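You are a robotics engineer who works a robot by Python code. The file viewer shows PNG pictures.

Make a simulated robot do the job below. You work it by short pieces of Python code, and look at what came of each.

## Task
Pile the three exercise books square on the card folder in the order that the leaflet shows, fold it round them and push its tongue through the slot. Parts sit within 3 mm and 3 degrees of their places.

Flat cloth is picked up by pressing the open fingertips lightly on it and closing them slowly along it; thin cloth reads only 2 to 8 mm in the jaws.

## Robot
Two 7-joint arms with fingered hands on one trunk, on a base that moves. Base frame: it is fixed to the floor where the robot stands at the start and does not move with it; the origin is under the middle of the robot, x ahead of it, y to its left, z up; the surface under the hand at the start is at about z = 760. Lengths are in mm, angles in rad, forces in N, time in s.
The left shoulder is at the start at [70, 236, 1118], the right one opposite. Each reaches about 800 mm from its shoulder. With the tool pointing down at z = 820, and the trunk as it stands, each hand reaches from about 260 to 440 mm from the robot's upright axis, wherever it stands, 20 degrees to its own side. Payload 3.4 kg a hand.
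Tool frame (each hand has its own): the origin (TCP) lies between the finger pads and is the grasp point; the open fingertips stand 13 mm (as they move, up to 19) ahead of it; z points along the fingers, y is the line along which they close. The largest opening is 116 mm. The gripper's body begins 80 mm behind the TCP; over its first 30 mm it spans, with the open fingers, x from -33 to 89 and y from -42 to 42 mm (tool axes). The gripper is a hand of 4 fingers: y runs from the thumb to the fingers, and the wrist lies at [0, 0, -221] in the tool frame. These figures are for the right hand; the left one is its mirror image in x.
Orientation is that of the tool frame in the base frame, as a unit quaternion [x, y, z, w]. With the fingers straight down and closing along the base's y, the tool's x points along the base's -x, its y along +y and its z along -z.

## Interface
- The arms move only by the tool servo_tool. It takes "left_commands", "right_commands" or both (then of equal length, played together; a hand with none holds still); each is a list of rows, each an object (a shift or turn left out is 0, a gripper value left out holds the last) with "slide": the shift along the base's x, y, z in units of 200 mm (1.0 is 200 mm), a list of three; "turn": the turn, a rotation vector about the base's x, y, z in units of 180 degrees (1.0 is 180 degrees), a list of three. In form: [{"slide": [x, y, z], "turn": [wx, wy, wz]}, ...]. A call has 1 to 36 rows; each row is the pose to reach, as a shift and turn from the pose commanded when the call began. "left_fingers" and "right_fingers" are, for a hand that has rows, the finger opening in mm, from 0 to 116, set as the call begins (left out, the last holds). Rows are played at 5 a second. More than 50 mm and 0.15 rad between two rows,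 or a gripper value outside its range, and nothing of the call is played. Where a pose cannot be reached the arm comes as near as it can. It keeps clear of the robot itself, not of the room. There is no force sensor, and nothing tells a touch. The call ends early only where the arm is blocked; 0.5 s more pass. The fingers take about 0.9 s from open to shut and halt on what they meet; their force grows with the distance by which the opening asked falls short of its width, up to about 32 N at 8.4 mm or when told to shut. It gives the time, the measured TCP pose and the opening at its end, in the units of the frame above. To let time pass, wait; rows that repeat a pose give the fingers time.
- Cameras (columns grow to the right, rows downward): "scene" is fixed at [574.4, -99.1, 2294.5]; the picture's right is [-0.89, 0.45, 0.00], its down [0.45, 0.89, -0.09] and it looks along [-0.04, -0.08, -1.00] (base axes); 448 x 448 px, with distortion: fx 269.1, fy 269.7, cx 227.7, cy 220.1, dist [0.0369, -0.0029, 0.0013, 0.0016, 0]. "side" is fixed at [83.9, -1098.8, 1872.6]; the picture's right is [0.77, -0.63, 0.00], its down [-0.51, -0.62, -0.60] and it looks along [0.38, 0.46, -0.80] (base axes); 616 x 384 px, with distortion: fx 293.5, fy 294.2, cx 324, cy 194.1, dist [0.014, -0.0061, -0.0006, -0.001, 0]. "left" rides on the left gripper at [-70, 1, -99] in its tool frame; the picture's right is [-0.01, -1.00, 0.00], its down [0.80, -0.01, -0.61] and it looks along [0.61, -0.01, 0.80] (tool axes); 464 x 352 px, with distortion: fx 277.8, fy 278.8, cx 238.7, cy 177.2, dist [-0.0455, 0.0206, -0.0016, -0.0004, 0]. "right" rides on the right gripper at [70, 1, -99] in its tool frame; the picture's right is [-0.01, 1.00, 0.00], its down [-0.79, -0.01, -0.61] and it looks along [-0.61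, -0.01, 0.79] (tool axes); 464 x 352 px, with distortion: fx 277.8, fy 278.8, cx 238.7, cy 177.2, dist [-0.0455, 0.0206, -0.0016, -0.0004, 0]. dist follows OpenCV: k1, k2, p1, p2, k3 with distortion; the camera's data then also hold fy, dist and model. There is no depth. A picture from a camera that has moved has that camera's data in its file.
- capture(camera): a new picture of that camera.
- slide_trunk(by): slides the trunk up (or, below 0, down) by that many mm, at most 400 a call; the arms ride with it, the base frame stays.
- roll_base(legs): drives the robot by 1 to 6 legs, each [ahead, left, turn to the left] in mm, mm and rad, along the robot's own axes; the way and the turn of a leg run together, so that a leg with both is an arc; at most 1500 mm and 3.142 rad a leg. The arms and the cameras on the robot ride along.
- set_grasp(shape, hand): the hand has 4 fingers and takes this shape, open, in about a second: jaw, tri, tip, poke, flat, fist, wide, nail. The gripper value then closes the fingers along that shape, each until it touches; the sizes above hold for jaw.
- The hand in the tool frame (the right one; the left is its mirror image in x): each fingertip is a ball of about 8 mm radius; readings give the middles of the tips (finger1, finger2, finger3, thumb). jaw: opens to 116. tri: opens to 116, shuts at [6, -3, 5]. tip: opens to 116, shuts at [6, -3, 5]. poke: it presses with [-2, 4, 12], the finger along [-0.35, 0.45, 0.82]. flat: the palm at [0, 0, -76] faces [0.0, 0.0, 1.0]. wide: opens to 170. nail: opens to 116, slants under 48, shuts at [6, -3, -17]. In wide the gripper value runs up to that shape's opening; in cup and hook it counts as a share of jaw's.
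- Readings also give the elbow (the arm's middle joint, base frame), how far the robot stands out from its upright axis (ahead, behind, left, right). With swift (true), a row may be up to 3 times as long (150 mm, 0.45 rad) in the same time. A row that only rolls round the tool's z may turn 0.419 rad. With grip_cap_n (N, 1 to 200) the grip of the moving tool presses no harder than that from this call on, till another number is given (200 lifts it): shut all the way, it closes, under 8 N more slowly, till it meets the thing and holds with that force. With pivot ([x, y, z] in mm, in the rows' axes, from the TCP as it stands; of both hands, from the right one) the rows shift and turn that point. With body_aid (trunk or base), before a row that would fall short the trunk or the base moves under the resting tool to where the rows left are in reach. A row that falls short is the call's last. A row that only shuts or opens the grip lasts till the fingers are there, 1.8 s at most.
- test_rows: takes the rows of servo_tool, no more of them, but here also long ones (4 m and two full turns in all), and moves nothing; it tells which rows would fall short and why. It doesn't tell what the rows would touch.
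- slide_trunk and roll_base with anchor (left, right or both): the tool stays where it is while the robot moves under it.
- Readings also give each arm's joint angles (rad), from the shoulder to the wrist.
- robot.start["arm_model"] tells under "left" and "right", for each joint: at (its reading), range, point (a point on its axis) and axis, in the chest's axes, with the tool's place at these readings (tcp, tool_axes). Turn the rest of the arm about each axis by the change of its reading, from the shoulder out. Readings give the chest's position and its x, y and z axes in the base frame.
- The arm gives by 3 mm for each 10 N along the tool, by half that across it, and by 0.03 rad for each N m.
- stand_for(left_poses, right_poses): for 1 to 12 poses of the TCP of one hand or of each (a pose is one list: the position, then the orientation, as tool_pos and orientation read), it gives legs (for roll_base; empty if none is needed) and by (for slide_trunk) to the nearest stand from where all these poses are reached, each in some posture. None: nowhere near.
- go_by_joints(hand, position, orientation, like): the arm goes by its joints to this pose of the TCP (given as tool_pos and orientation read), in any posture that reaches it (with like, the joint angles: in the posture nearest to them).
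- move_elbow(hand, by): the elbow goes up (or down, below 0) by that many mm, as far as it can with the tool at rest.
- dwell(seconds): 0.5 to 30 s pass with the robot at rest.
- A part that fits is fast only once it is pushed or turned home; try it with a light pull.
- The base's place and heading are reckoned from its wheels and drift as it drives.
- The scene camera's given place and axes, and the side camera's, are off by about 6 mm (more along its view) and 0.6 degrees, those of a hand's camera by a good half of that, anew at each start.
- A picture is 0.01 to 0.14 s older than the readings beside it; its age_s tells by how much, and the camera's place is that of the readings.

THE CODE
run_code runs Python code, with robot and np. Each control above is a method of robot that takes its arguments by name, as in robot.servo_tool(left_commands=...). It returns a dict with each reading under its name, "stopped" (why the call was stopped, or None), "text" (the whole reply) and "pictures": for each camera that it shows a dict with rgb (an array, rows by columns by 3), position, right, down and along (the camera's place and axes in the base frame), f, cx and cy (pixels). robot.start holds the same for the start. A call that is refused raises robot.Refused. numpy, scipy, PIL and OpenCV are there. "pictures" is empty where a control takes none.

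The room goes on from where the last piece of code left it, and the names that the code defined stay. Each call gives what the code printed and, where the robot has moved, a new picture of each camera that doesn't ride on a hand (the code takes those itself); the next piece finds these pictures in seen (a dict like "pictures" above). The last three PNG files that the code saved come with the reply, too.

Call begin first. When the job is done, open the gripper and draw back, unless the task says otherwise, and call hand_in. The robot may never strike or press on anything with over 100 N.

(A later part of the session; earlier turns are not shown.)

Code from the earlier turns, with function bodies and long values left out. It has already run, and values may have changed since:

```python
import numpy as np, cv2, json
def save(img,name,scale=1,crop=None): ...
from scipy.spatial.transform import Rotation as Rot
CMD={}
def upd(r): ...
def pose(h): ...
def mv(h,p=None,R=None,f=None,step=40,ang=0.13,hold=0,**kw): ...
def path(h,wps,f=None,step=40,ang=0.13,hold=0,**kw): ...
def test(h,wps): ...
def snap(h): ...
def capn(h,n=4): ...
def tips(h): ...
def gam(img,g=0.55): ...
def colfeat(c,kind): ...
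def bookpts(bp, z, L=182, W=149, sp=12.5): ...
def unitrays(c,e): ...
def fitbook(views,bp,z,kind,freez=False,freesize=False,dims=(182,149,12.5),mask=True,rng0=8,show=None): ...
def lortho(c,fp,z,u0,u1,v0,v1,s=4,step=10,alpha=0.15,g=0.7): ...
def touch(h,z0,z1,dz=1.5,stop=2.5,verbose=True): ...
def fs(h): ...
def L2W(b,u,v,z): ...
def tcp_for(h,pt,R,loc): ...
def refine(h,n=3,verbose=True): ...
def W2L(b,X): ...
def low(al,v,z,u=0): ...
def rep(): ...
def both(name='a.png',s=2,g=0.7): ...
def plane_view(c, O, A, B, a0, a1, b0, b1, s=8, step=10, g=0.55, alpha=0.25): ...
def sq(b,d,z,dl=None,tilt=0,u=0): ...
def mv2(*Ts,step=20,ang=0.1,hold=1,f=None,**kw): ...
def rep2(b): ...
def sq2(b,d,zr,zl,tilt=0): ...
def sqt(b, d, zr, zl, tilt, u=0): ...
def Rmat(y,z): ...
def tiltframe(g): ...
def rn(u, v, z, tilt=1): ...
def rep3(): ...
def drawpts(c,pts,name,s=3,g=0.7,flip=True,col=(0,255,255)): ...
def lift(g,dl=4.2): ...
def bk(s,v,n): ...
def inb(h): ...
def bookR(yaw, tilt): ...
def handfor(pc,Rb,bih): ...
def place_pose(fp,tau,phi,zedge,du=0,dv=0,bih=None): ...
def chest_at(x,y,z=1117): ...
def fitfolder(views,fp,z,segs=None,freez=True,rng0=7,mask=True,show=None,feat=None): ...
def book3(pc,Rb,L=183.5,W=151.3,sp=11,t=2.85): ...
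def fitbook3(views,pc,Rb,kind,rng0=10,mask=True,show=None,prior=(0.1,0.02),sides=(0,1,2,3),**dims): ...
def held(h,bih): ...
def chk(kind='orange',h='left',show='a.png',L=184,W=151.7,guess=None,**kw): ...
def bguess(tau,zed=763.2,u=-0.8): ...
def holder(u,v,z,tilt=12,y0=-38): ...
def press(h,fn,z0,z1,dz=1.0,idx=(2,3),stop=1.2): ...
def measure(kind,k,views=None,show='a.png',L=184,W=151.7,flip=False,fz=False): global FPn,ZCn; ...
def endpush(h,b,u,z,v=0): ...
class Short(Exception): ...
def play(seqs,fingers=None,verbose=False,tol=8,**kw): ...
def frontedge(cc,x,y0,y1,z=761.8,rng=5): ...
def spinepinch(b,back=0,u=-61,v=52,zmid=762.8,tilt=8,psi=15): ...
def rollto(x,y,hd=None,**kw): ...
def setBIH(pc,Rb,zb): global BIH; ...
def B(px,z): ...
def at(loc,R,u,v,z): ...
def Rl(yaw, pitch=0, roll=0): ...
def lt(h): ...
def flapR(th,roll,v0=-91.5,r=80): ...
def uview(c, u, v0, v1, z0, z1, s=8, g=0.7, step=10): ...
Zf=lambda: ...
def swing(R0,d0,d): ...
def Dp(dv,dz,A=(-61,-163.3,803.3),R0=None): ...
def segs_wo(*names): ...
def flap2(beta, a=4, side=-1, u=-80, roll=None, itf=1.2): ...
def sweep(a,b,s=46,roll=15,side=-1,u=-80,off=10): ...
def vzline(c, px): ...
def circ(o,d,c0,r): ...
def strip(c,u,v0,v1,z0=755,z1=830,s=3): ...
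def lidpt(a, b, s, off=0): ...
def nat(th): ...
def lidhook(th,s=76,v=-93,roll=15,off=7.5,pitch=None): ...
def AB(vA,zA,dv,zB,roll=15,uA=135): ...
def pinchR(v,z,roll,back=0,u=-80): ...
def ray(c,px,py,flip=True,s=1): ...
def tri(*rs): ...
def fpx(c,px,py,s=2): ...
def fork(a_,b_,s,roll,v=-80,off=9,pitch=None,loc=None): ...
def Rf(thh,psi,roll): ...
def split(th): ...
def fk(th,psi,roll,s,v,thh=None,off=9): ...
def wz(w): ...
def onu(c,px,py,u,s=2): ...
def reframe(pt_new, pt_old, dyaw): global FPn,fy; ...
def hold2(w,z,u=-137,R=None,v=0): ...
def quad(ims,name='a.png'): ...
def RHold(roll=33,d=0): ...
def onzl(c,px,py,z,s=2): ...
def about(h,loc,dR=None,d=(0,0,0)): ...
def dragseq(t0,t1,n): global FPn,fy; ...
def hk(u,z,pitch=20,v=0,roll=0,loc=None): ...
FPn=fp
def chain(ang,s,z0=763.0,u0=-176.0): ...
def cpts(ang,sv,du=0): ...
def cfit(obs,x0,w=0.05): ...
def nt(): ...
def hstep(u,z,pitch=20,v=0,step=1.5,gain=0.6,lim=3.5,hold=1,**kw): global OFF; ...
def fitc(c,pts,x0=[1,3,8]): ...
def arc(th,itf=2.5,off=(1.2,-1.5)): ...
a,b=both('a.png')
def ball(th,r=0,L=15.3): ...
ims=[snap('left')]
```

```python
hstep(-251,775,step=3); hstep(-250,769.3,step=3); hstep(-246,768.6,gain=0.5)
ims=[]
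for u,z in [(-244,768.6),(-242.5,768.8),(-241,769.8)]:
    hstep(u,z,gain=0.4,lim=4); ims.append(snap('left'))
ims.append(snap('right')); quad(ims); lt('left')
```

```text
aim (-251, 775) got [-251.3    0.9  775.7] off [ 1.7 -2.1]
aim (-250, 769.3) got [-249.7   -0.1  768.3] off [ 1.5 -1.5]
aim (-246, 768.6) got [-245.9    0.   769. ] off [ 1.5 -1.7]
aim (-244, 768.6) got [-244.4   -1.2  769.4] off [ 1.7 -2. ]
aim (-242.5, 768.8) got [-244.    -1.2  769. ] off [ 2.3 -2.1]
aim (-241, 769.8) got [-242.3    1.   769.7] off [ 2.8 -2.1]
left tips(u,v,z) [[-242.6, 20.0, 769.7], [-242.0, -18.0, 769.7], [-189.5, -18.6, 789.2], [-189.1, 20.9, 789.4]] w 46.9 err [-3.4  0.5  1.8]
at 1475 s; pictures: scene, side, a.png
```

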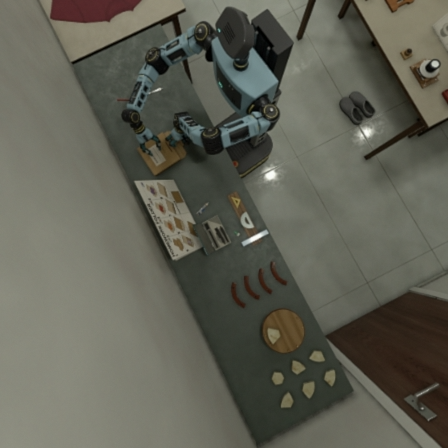

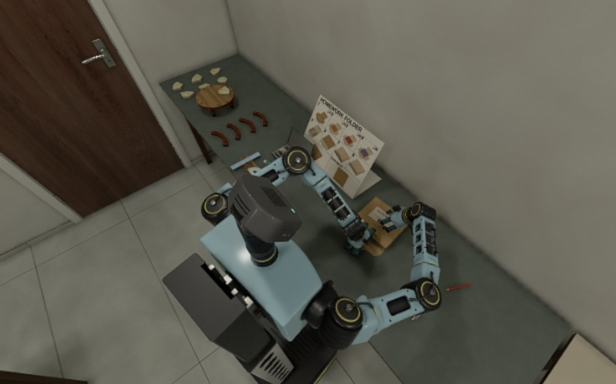

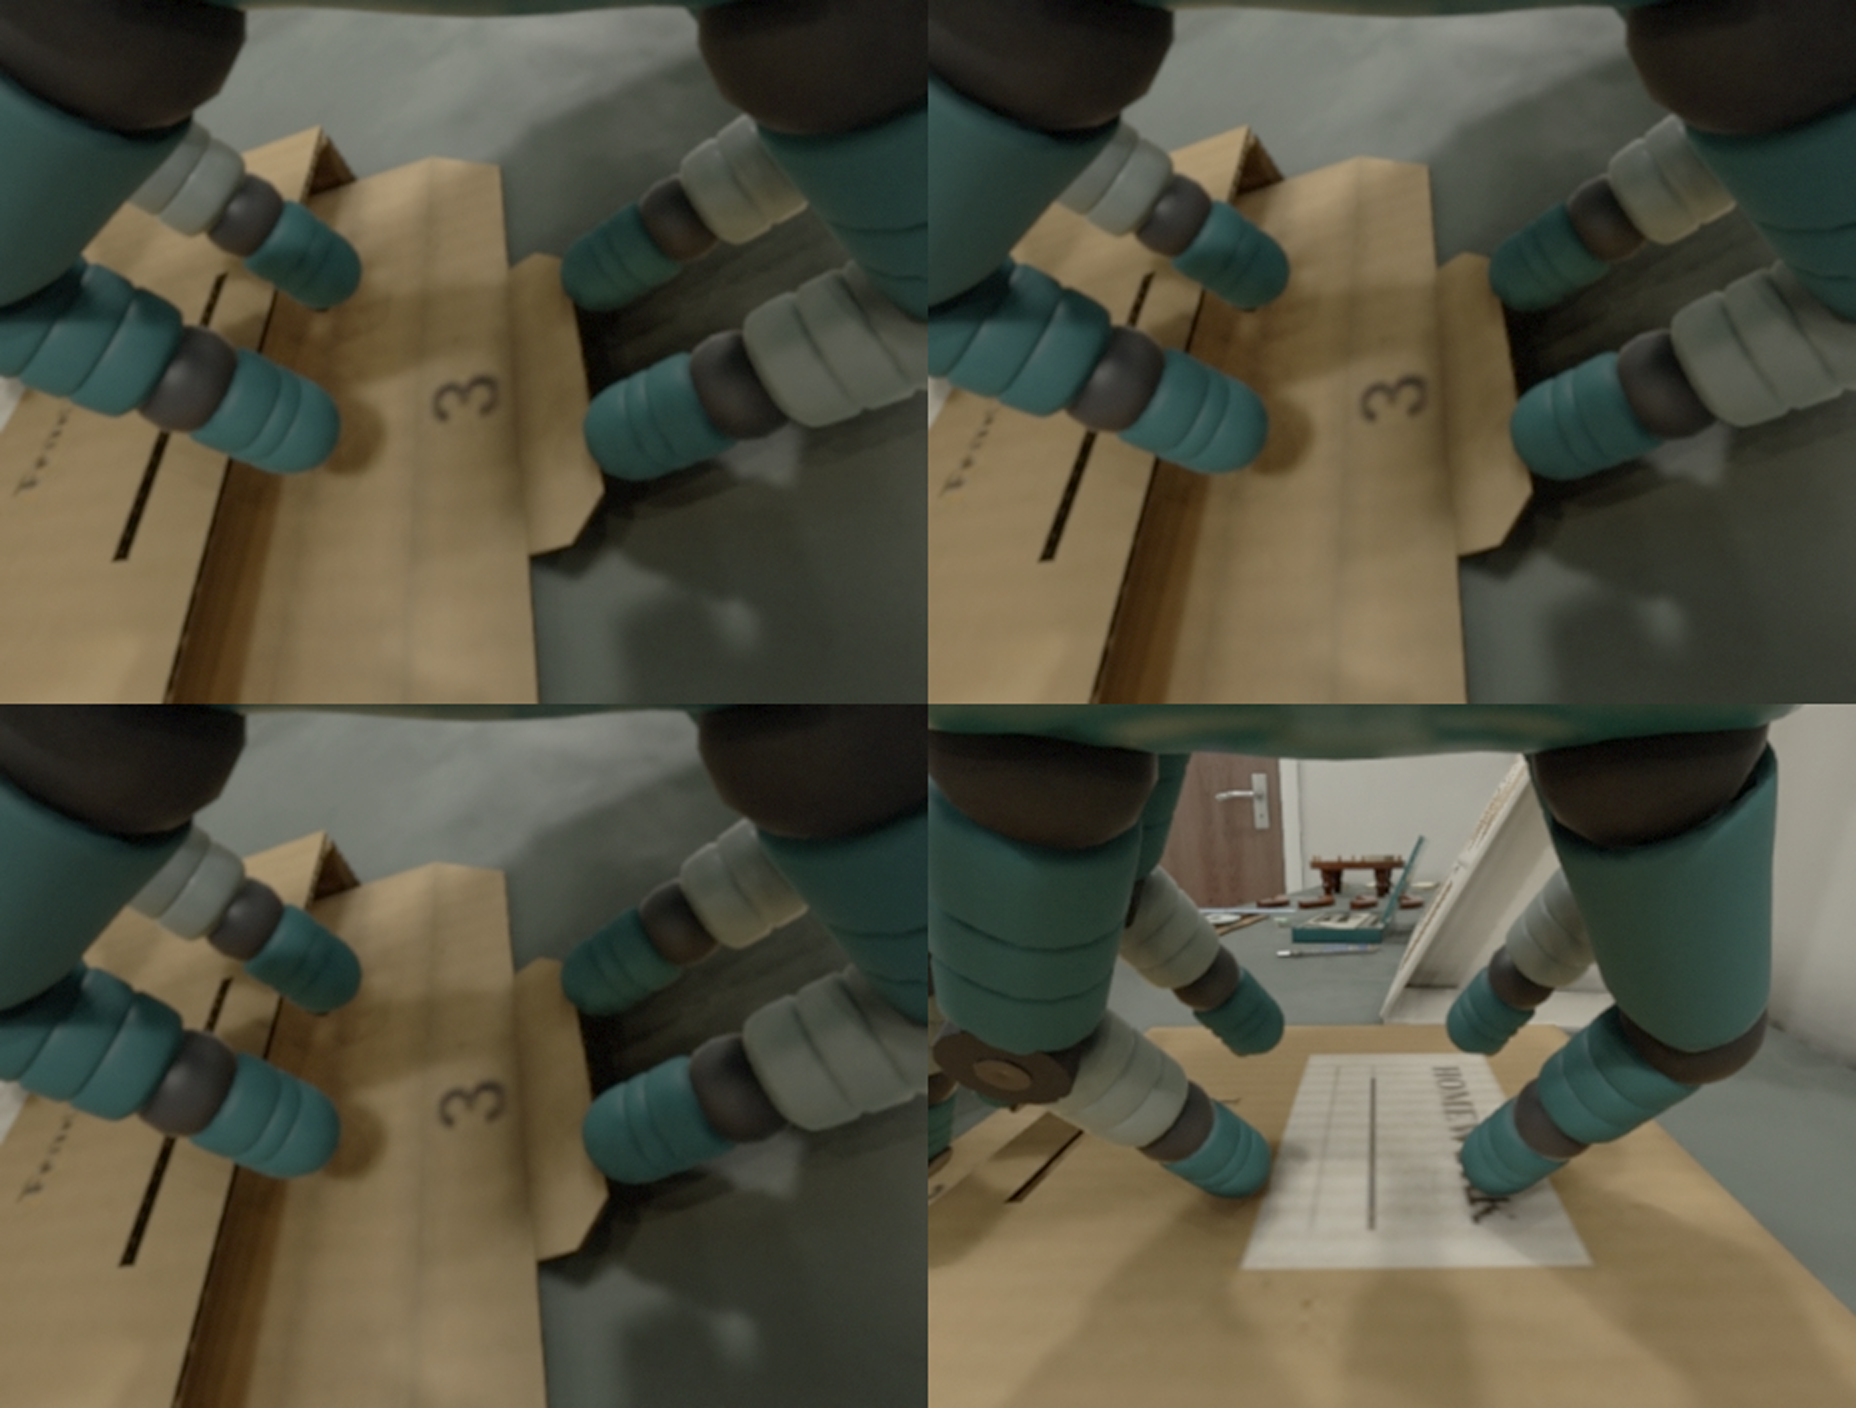

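```python
def arc2(th,dz=0):
    t=np.radians(th); t0=np.radians(22)
    return hk(-238.6+15.5*(np.cos(t0)-np.cos(t)),767.7+15*(np.sin(t)-np.sin(t0))+dz)
ims=[]
for ths in ([28,35],[42,50],[57,65],[72,80]):
    path('left',[arc2(t) for t in ths],step=1.2,hold=1,tol=14); print(ths[-1],nt().round(1),(pose('left')[0]-CMD['left'][0]).round(1)); ims.append(snap('left'))
quad(ims)
```

```text
35 [-240.7    0.9  771.8] [-3.8  0.1  1.9]
50 [-238.8   -0.1  777.3] [-4.2 -0.9  2.8]
65 [-233.4   -0.9  780.3] [-3.1 -1.8  2.4]
80 [-230.4   -0.1  780.6] [-3.  -0.3  3.6]
at 1482 s; pictures: scene, side, a.png
```

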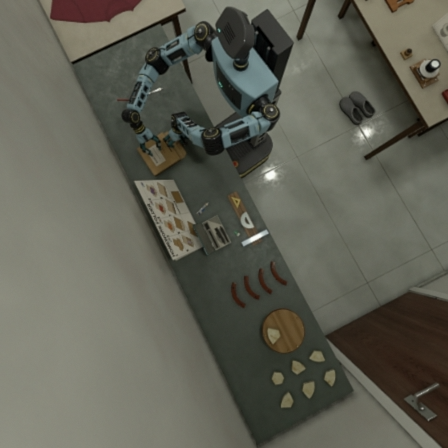

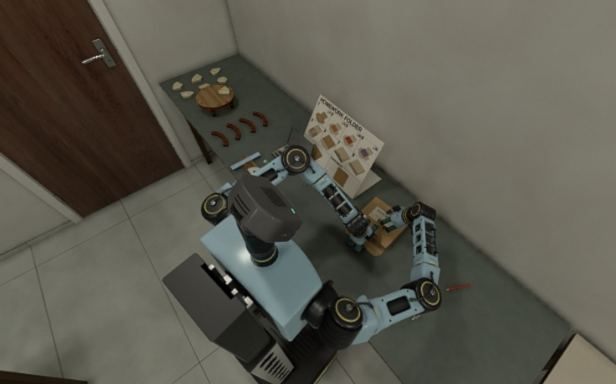

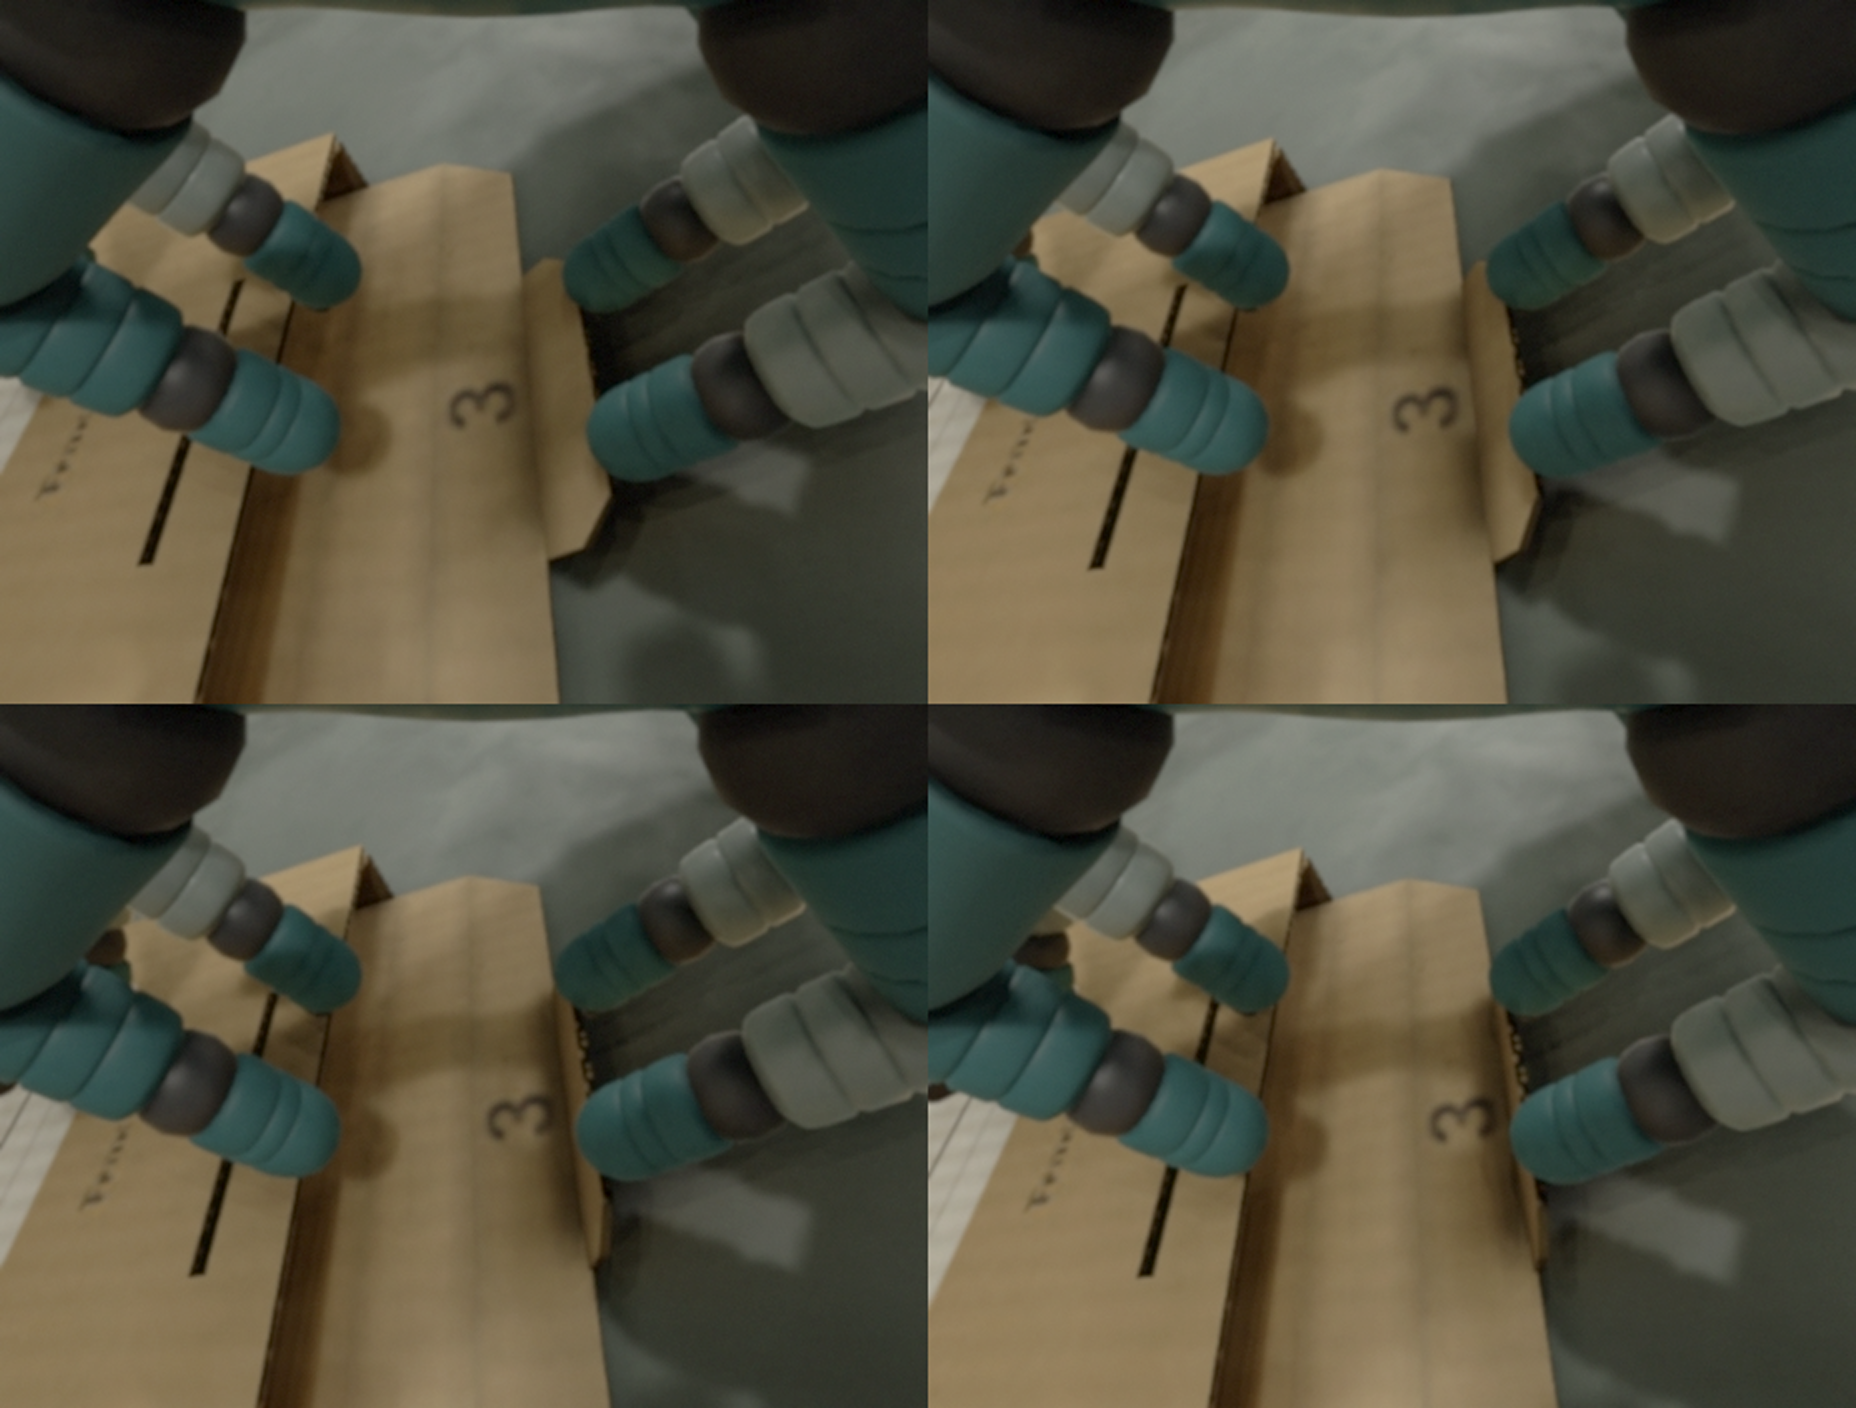

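```python
ims=[]
for ths,dz in (([88,95],0.7),([102,109],1.2),([115,121],1.5)):
    path('left',[arc2(t,dz) for t in ths],step=1.2,hold=1,tol=14); print(ths[-1],nt().round(1),(pose('left')[0]-CMD['left'][0]).round(1)); ims.append(snap('left'))
ims.append(snap('right')); quad(ims)
```

```text
95 [-225.7    1.3  781.5] [-2.9  0.5  2.9]
109 [-221.9   -0.4  778.8] [-2.2 -0.7  1.8]
121 [-219.3   -0.3  779.7] [-3.1 -0.7  2.6]
at 1486 s; pictures: scene, side, a.png
```

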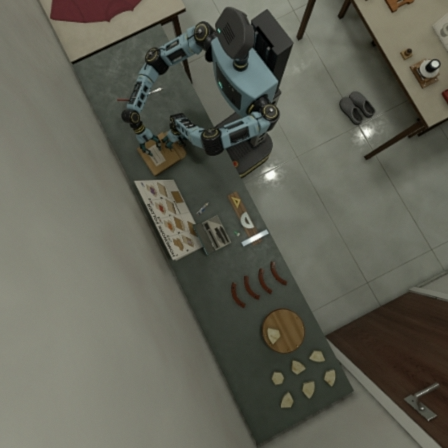

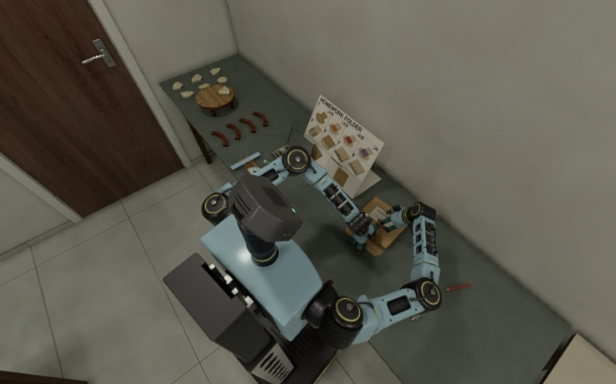

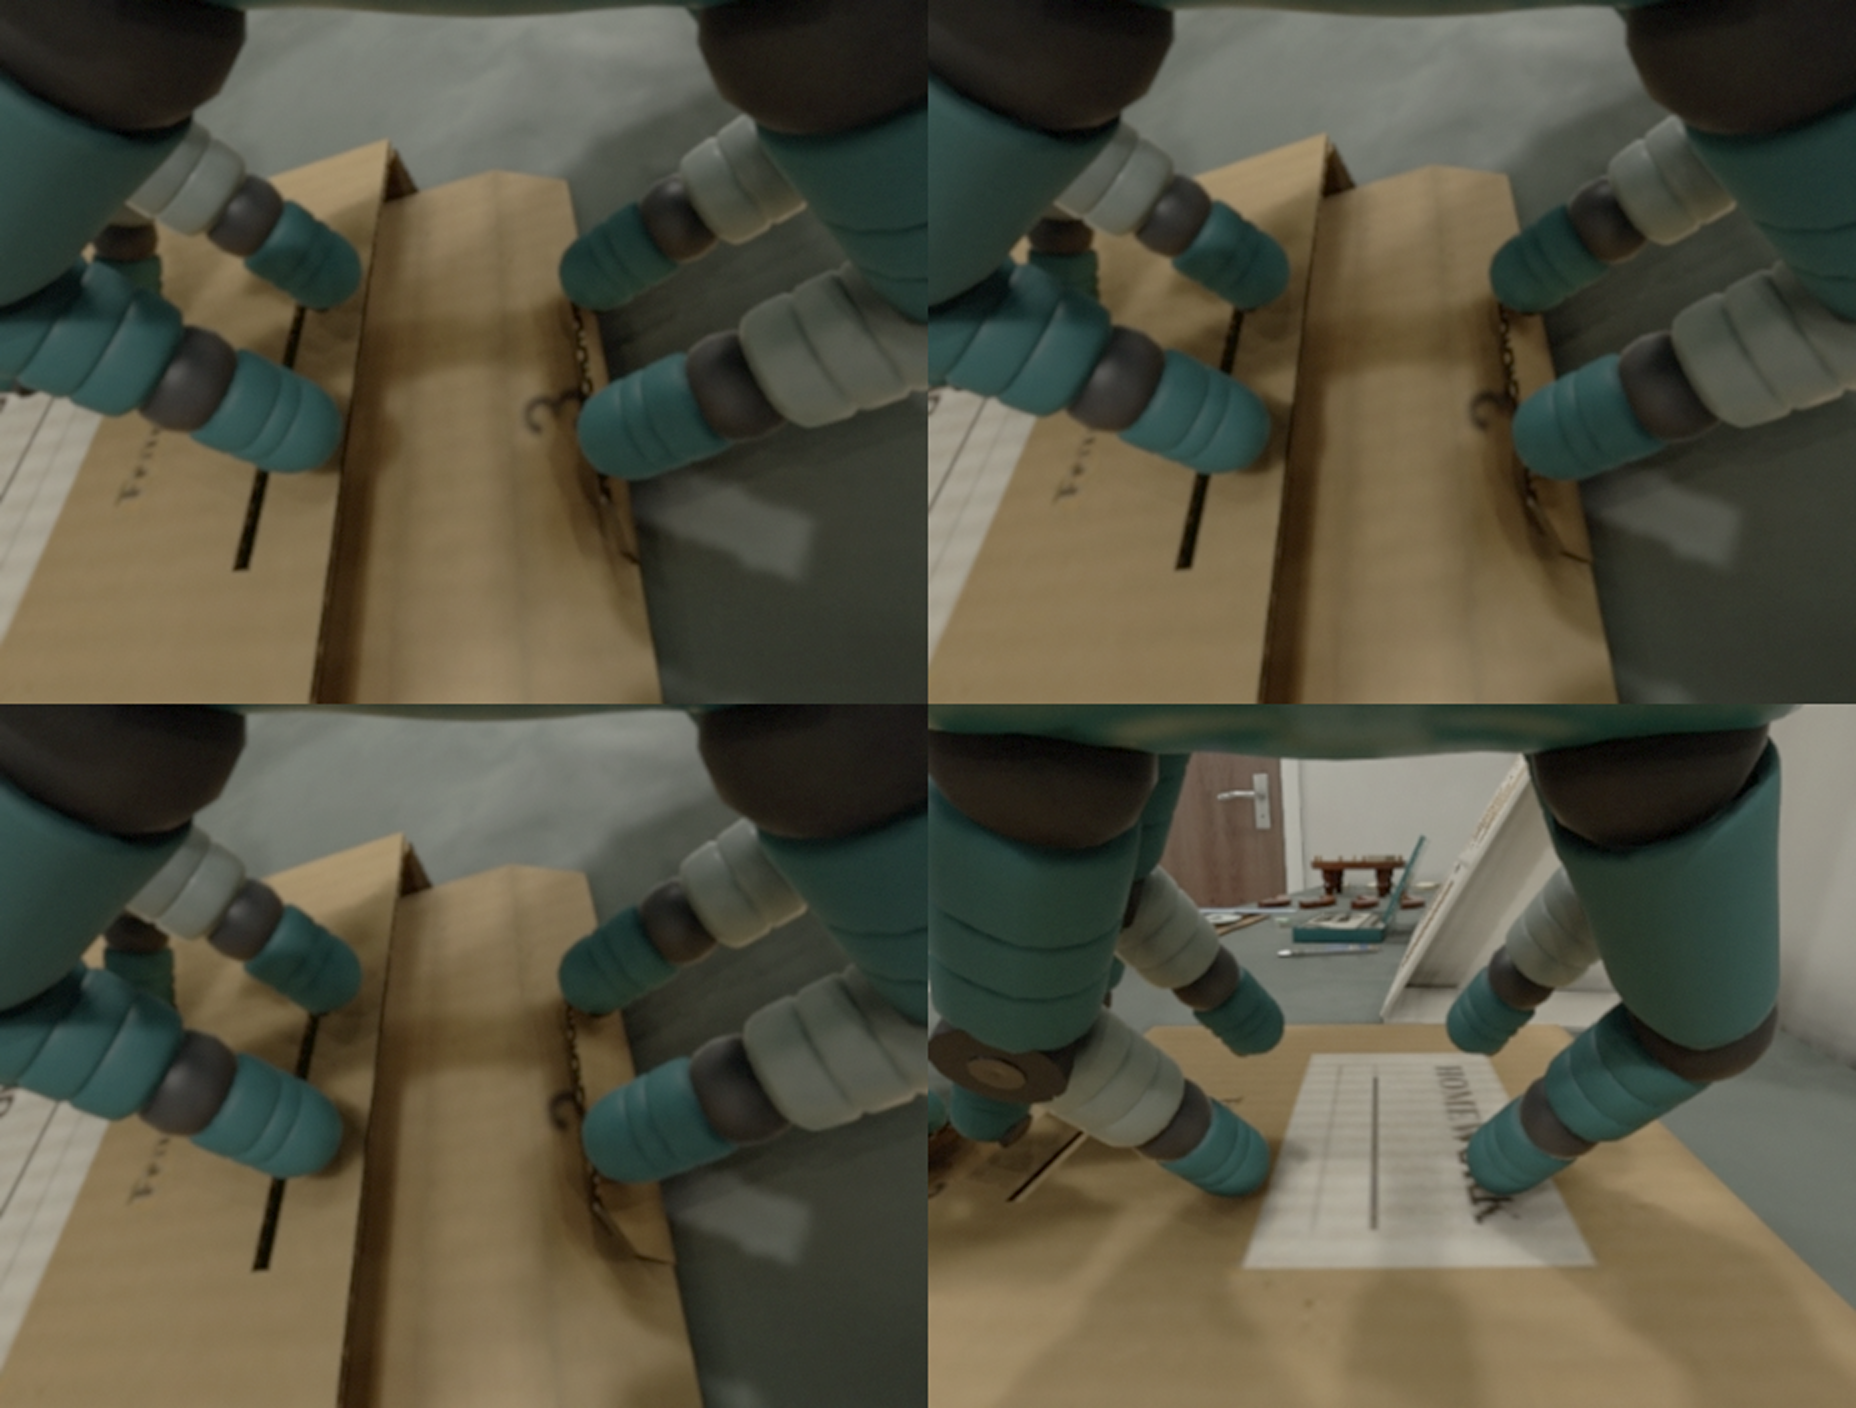

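```python
x=fitc(ims[2],dict(rl=(674,1263),sl=(637,1257),el=(598,1210),shr=(585,874),ir=(432,886),**{'or':(513,865)}),[0,0,120])
path('left',[arc2(105,2),arc2(90,2),hk(-240,777),hk(-252,777)],step=2.5,hold=1,tol=14)
a,b=both('a.png'); lt('left')
save(gam(a['rgb'][::-1,::-1],0.6)[60:330,130:380],'b.png',4)
```

```text
a,b,g [ -2.    3.4 130.3] du,dv,yaw [2.4 0.4 0. ] rms 0.57 root [-224.6  762.6] tip [-213.9  774.5]
left tips(u,v,z) [[-254.2, 19.1, 777.9], [-252.5, -18.7, 779.6], [-200.8, -19.3, 798.5], [-200.4, 20.2, 798.5]] w 46.9 err [-1.3  0.   1.6]
at 1490 s; pictures: scene, side, a.png, b.png
```

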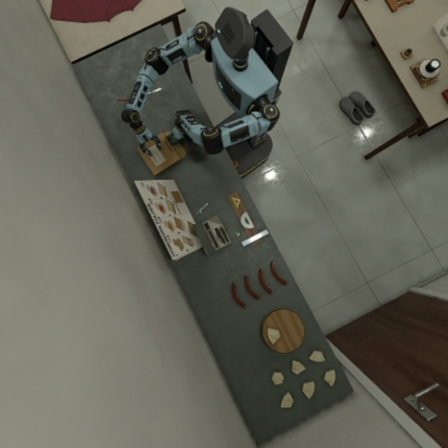

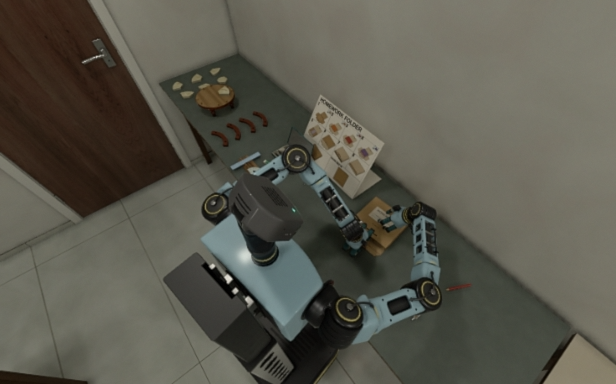

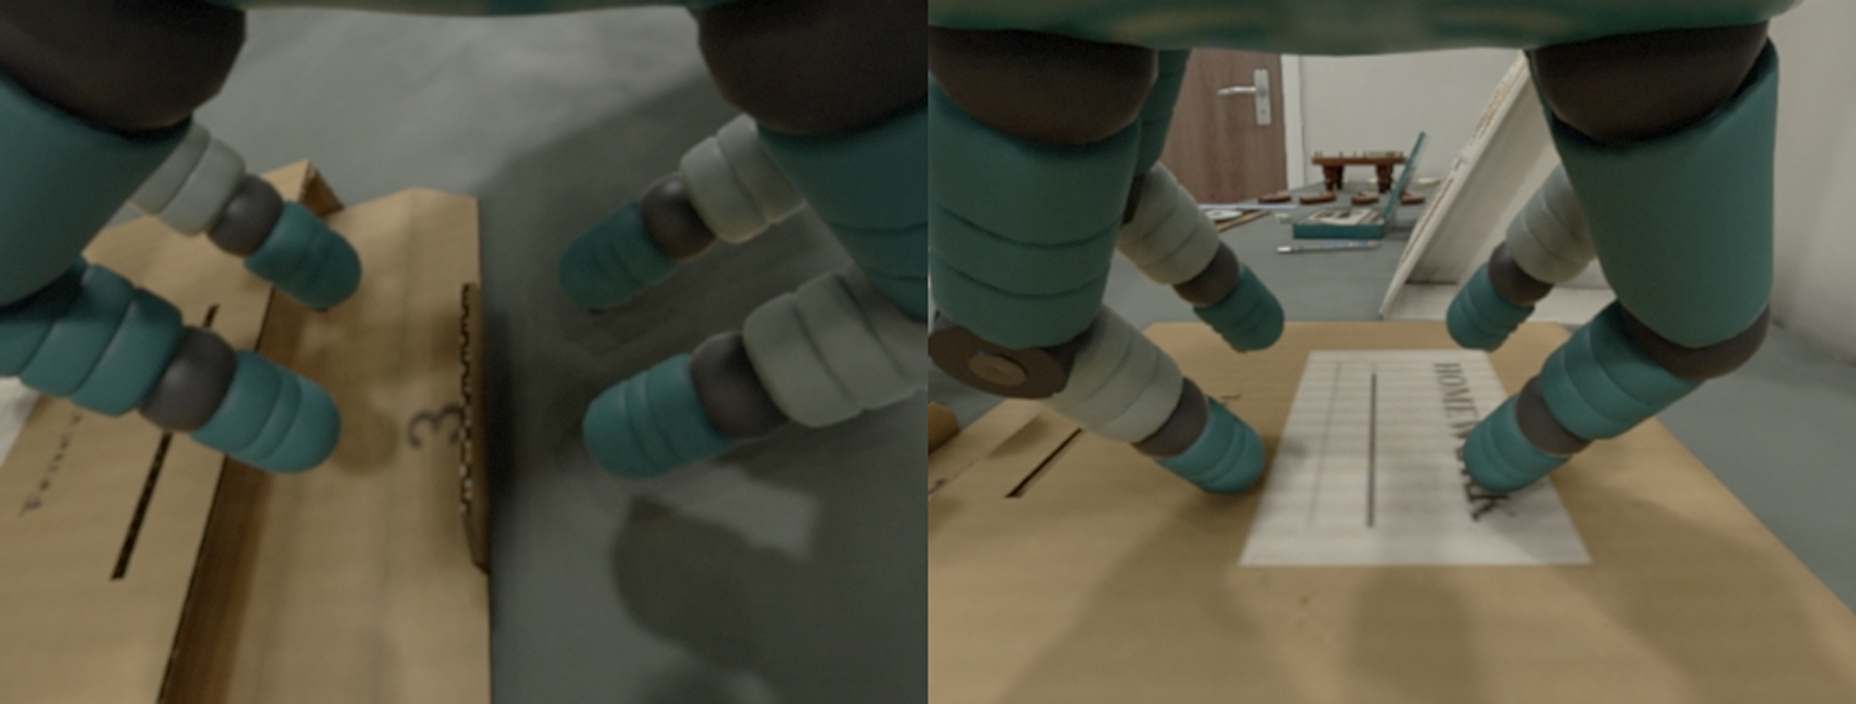

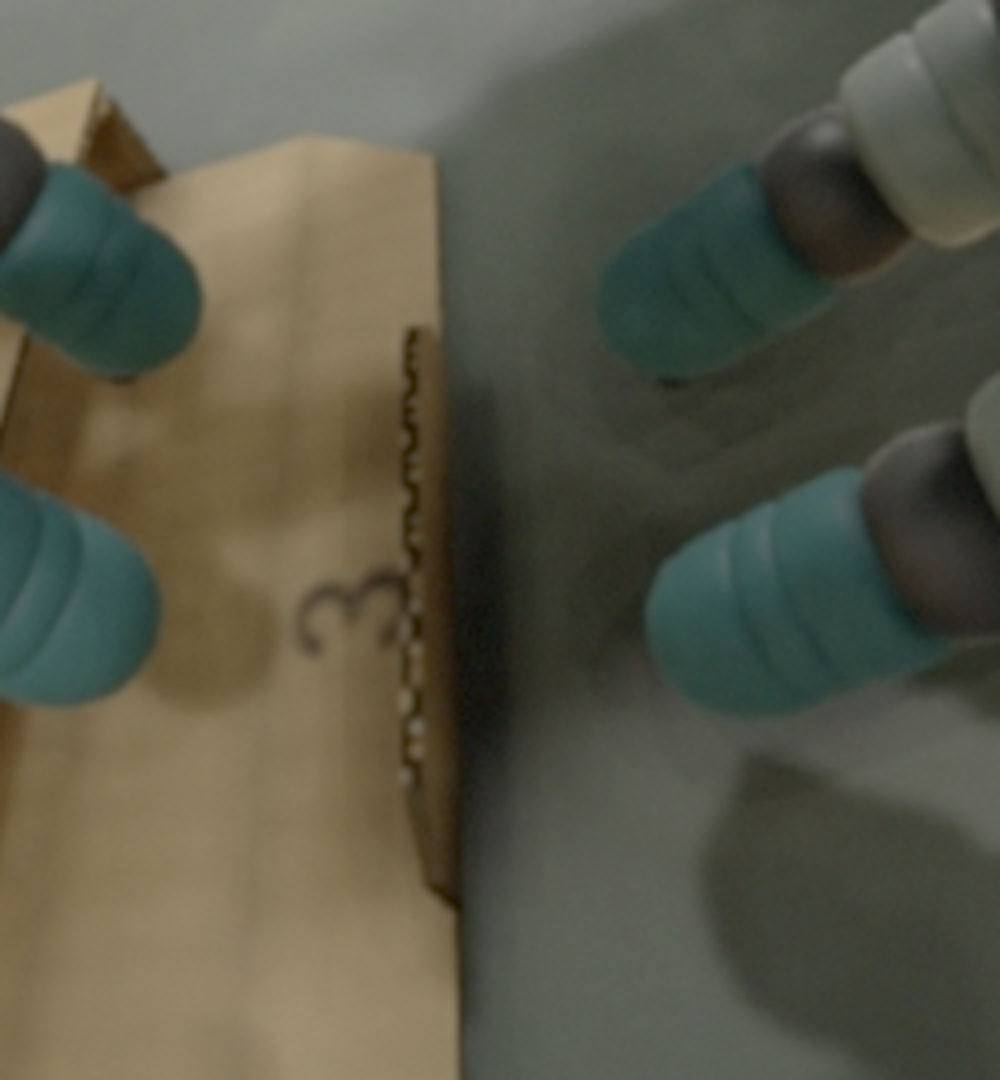

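```python
x=fitc(a,dict(rl=(489,574),sl=(475,564),el=(466,512),er=(467,284),shr=(477,197),ir=(342,208),**{'or':(414,188)}),[0,0,95])
```

```text
a,b,g [-0.2  0.3 85.8] du,dv,yaw [ 2.7  1.2 -0.1] rms 0.76 root [-224.6  762.9] tip [-225.7  778.9]
at 1490 s; pictures: none, as the robot has not moved
```

```python
reframe((-213,0),(-213+2.5,0.8),0)
def arc3(th):   # commanded tips in the new frame, by the tongue's true angle
    t=np.radians(th); return hk(-224.6-14*np.cos(t)-7.2*np.sin(t)+3.2,761.3+14*np.sin(t)-7.5*np.cos(t)+1.5-1.5,24)
path('left',[hk(-240,779,22),hk(-231,778,24)],step=3,hold=0,tol=14)
ims=[]
for ths in ([100,112,124],[134,142],[149]):
    path('left',[arc3(t) for t in ths],step=1.5,hold=2,tol=14); print(ths[-1],nt().round(1),(pose('left')[0]-CMD['left'][0]).round(1)); ims.append(snap('left'))
upd(robot.dwell(seconds=2))
path('left',[arc3(135),arc3(115),arc3(100),hk(-240,778,22),hk(-252,777)],step=2.5,hold=1,tol=14)
a=snap('left'); quad(ims+[a])
```

```text
FPn [ 797.41 -703.44] 8.52555470237171
124 [-220.8    1.2  779.7] [-1.9  0.5  1.9]
142 [-216.8    0.6  780.1] [-2.2  0.   3.4]
149 [-215.6    0.2  780.6] [-2.9 -0.5  4.6]
at 1505 s; pictures: scene, side, a.png
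```

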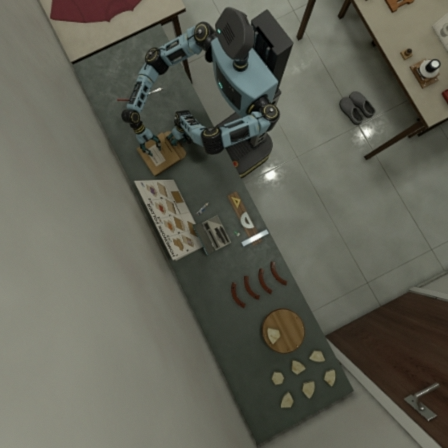

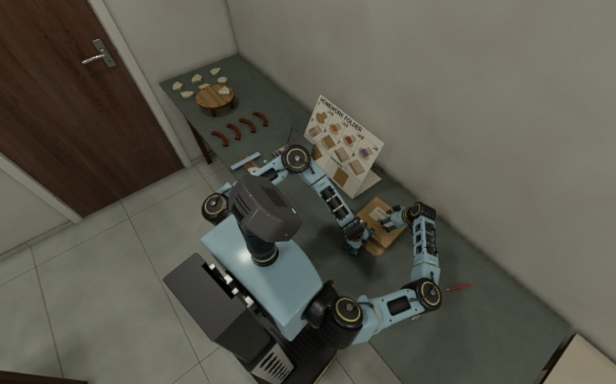

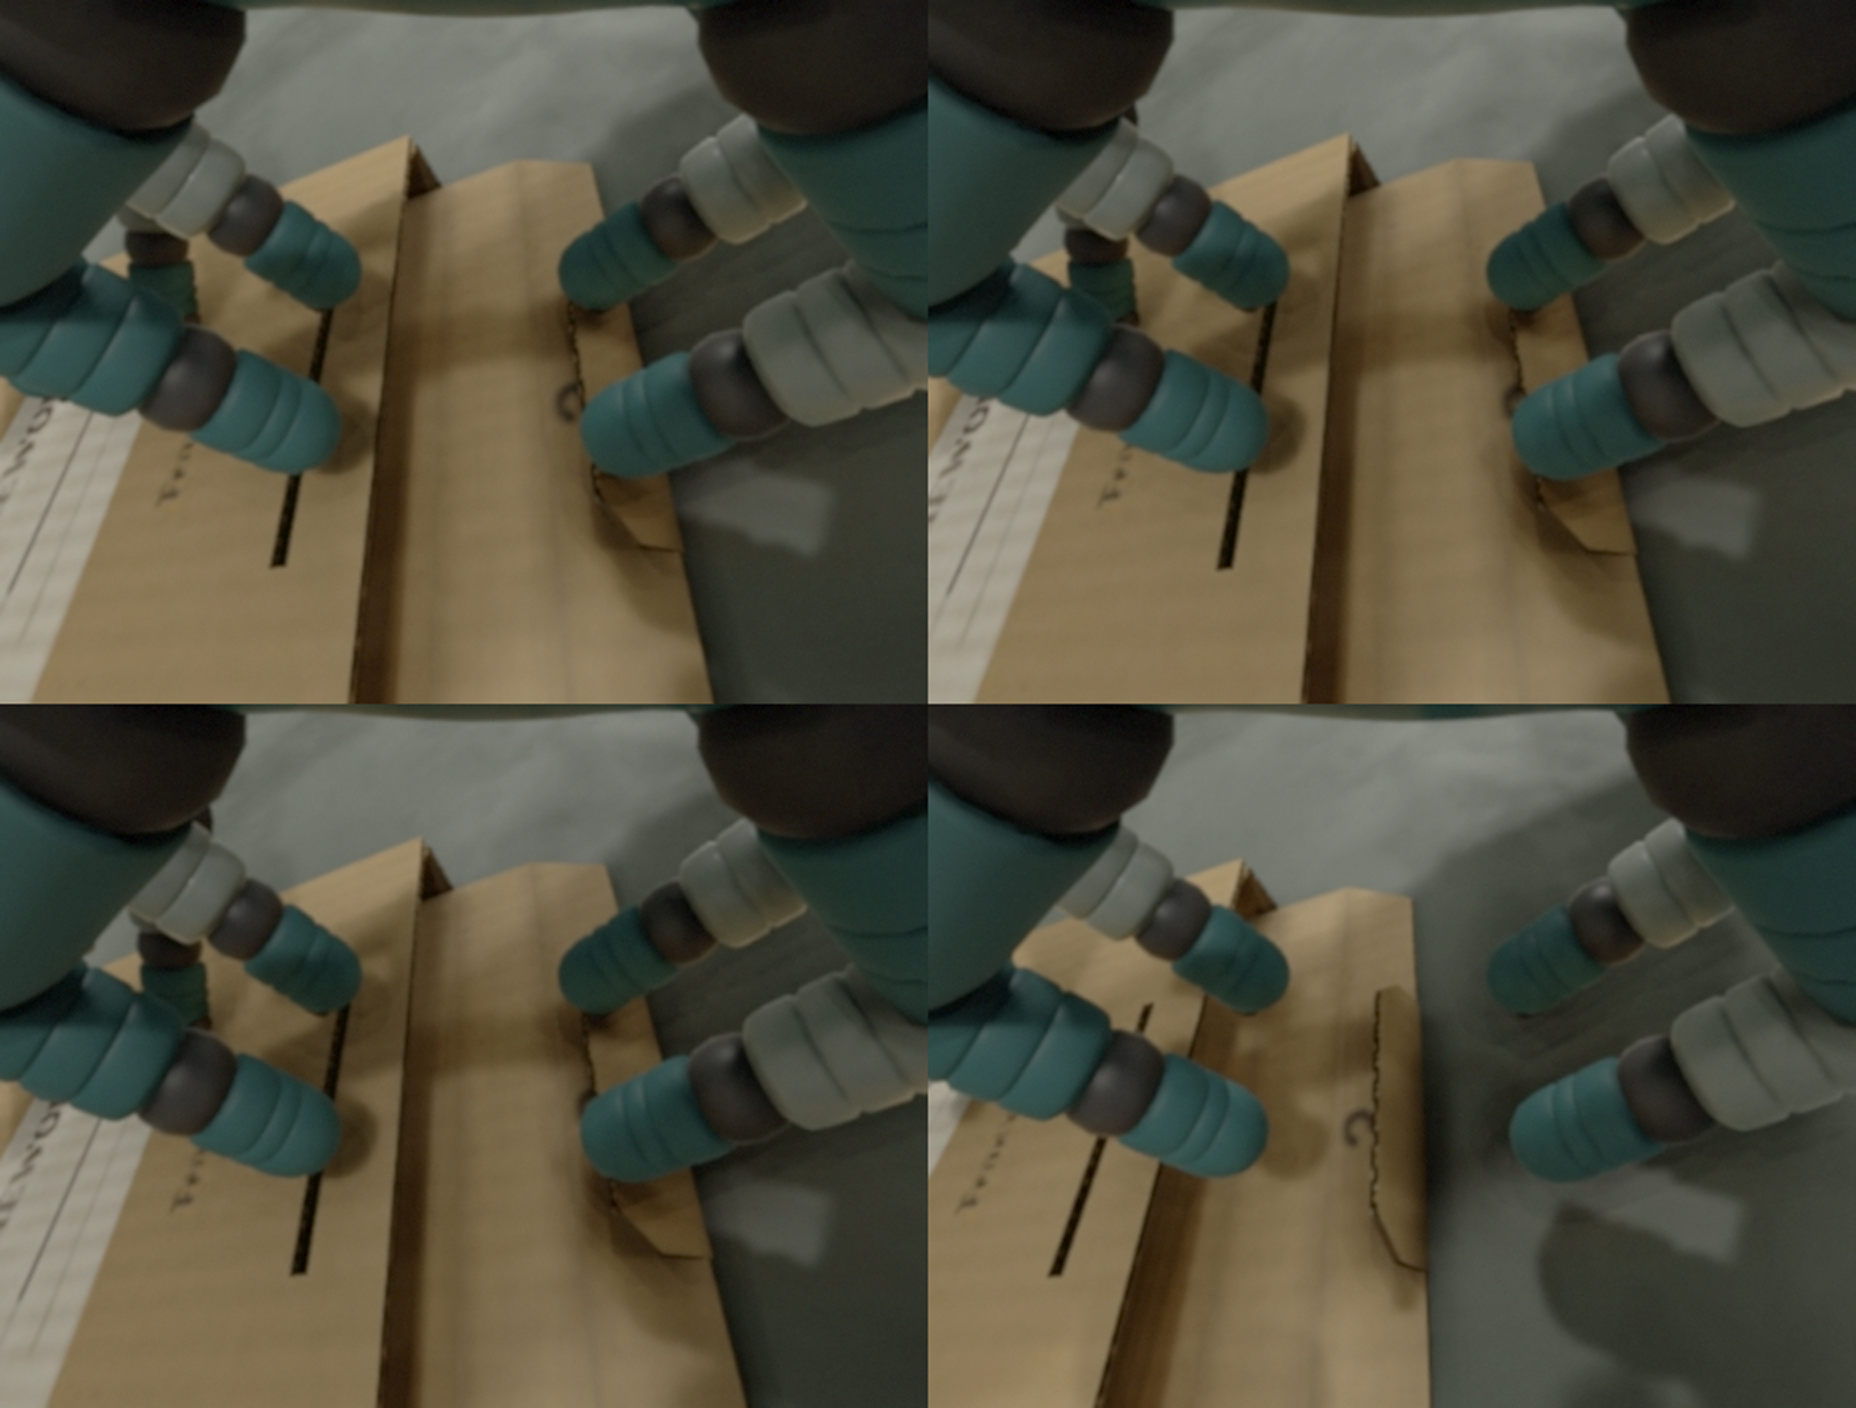

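```python
x=fitc(ims[0],dict(rl=(682,550),sl=(640,546),el=(598,497),shr=(592,164),ir=(441,186),**{'or':(519,160)}),[0,0,120])
x=fitc(ims[2],dict(rl=(710,1258),sl=(661,1254),el=(613,1208),shr=(606,866),ir=(453,888),**{'or':(532,863)}),[0,0,120])
x=fitc(a,dict(rl=(1426,1272),sl=(1399,1264),el=(1374,1210),er=(1378,992),shr=(1411,898),ir=(1275,909),**{'or':(1348,887)}),[0,0,95])
save(gam(a['rgb'][::-1,::-1],0.6)[60:330,130:380],'b.png',4)
```

```text
a,b,g [ -1.1   3.7 131.5] du,dv,yaw [ 0.4  0.8 -0.2] rms 0.44 root [-224.6  763.5] tip [-213.4  775. ]
a,b,g [  0.6   3.2 142. ] du,dv,yaw [ 1.3 -0.6 -0.2] rms 0.69 root [-224.6  764.7] tip [-211.3  773.7]
a,b,g [  0.5  -1.5 109.3] du,dv,yaw [ 0.1 -0.7  0. ] rms 0.67 root [-224.6  762.8] tip [-219.6  778. ]
at 1505 s; pictures: b.png
```

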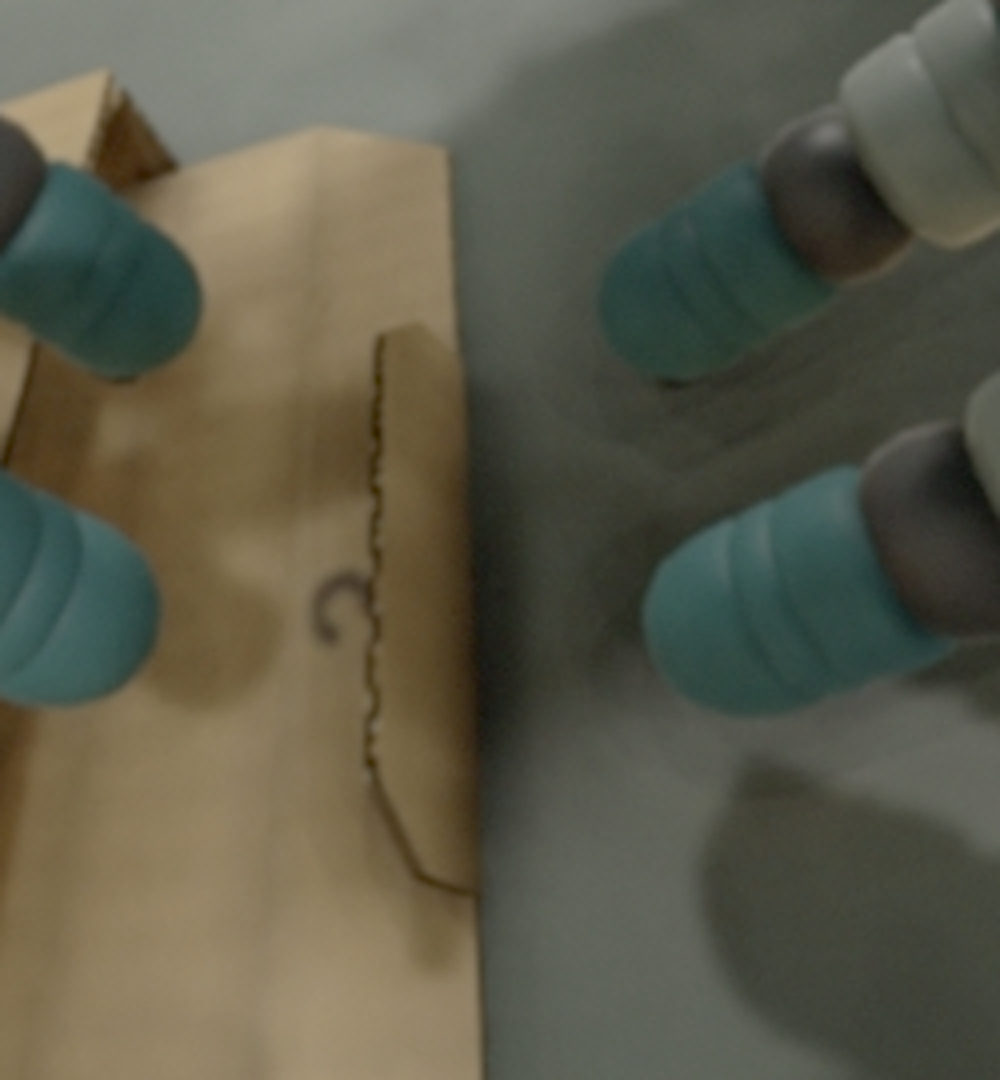

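```python
F2=[19,28.3,-13.5]
def sk(u,z,v=66,pitch=21,yaw=35): return at(F2,Rot.from_euler('z',yaw,degrees=True)*Rl(90,pitch,0),u,v,z)
def n2(): return W2L(FPn,tips('left'))[1]
wp=[hk(-256,795),sk(-250,795),sk(-242,774)]
r=test('left',wp+[sk(-227,767),sk(-215,785)])
path('left',wp,step=12,ang=0.1,hold=1,tol=14); lt('left')
mv('left',*sk(-238,769),step=2,hold=1,tol=14); lt('left')
mv('left',*sk(-234,766.3),step=2,hold=1,tol=14); lt('left')
a,b=both('a.png')
```

```text
every row is in reach
left fingertips at the last pose, as now bent (base frame): [[547.0, -643.0, 787.0], [574.0, -670.0, 787.0], [612.0, -634.0, 807.0], [586.0, -606.0, 807.0]]
left tips(u,v,z) [[-265.8, 95.9, 776.1], [-243.4, 65.9, 775.8], [-200.5, 95.0, 796.0], [-223.0, 127.5, 796.4]] w 46.3 err [-1.6 -0.8  1.5]
left tips(u,v,z) [[-261.5, 96.7, 770.0], [-239.2, 66.7, 769.7], [-196.2, 95.7, 789.9], [-218.7, 128.2, 790.3]] w 46.3 err [-1.4  0.1  0.4]
left tips(u,v,z) [[-257.3, 98.1, 770.4], [-235.4, 67.0, 769.1], [-192.5, 96.1, 789.3], [-214.9, 128.6, 789.7]] w 46.4 err [-1.7  0.4  2.5]
at 1510 s; pictures: scene, side, a.png
```

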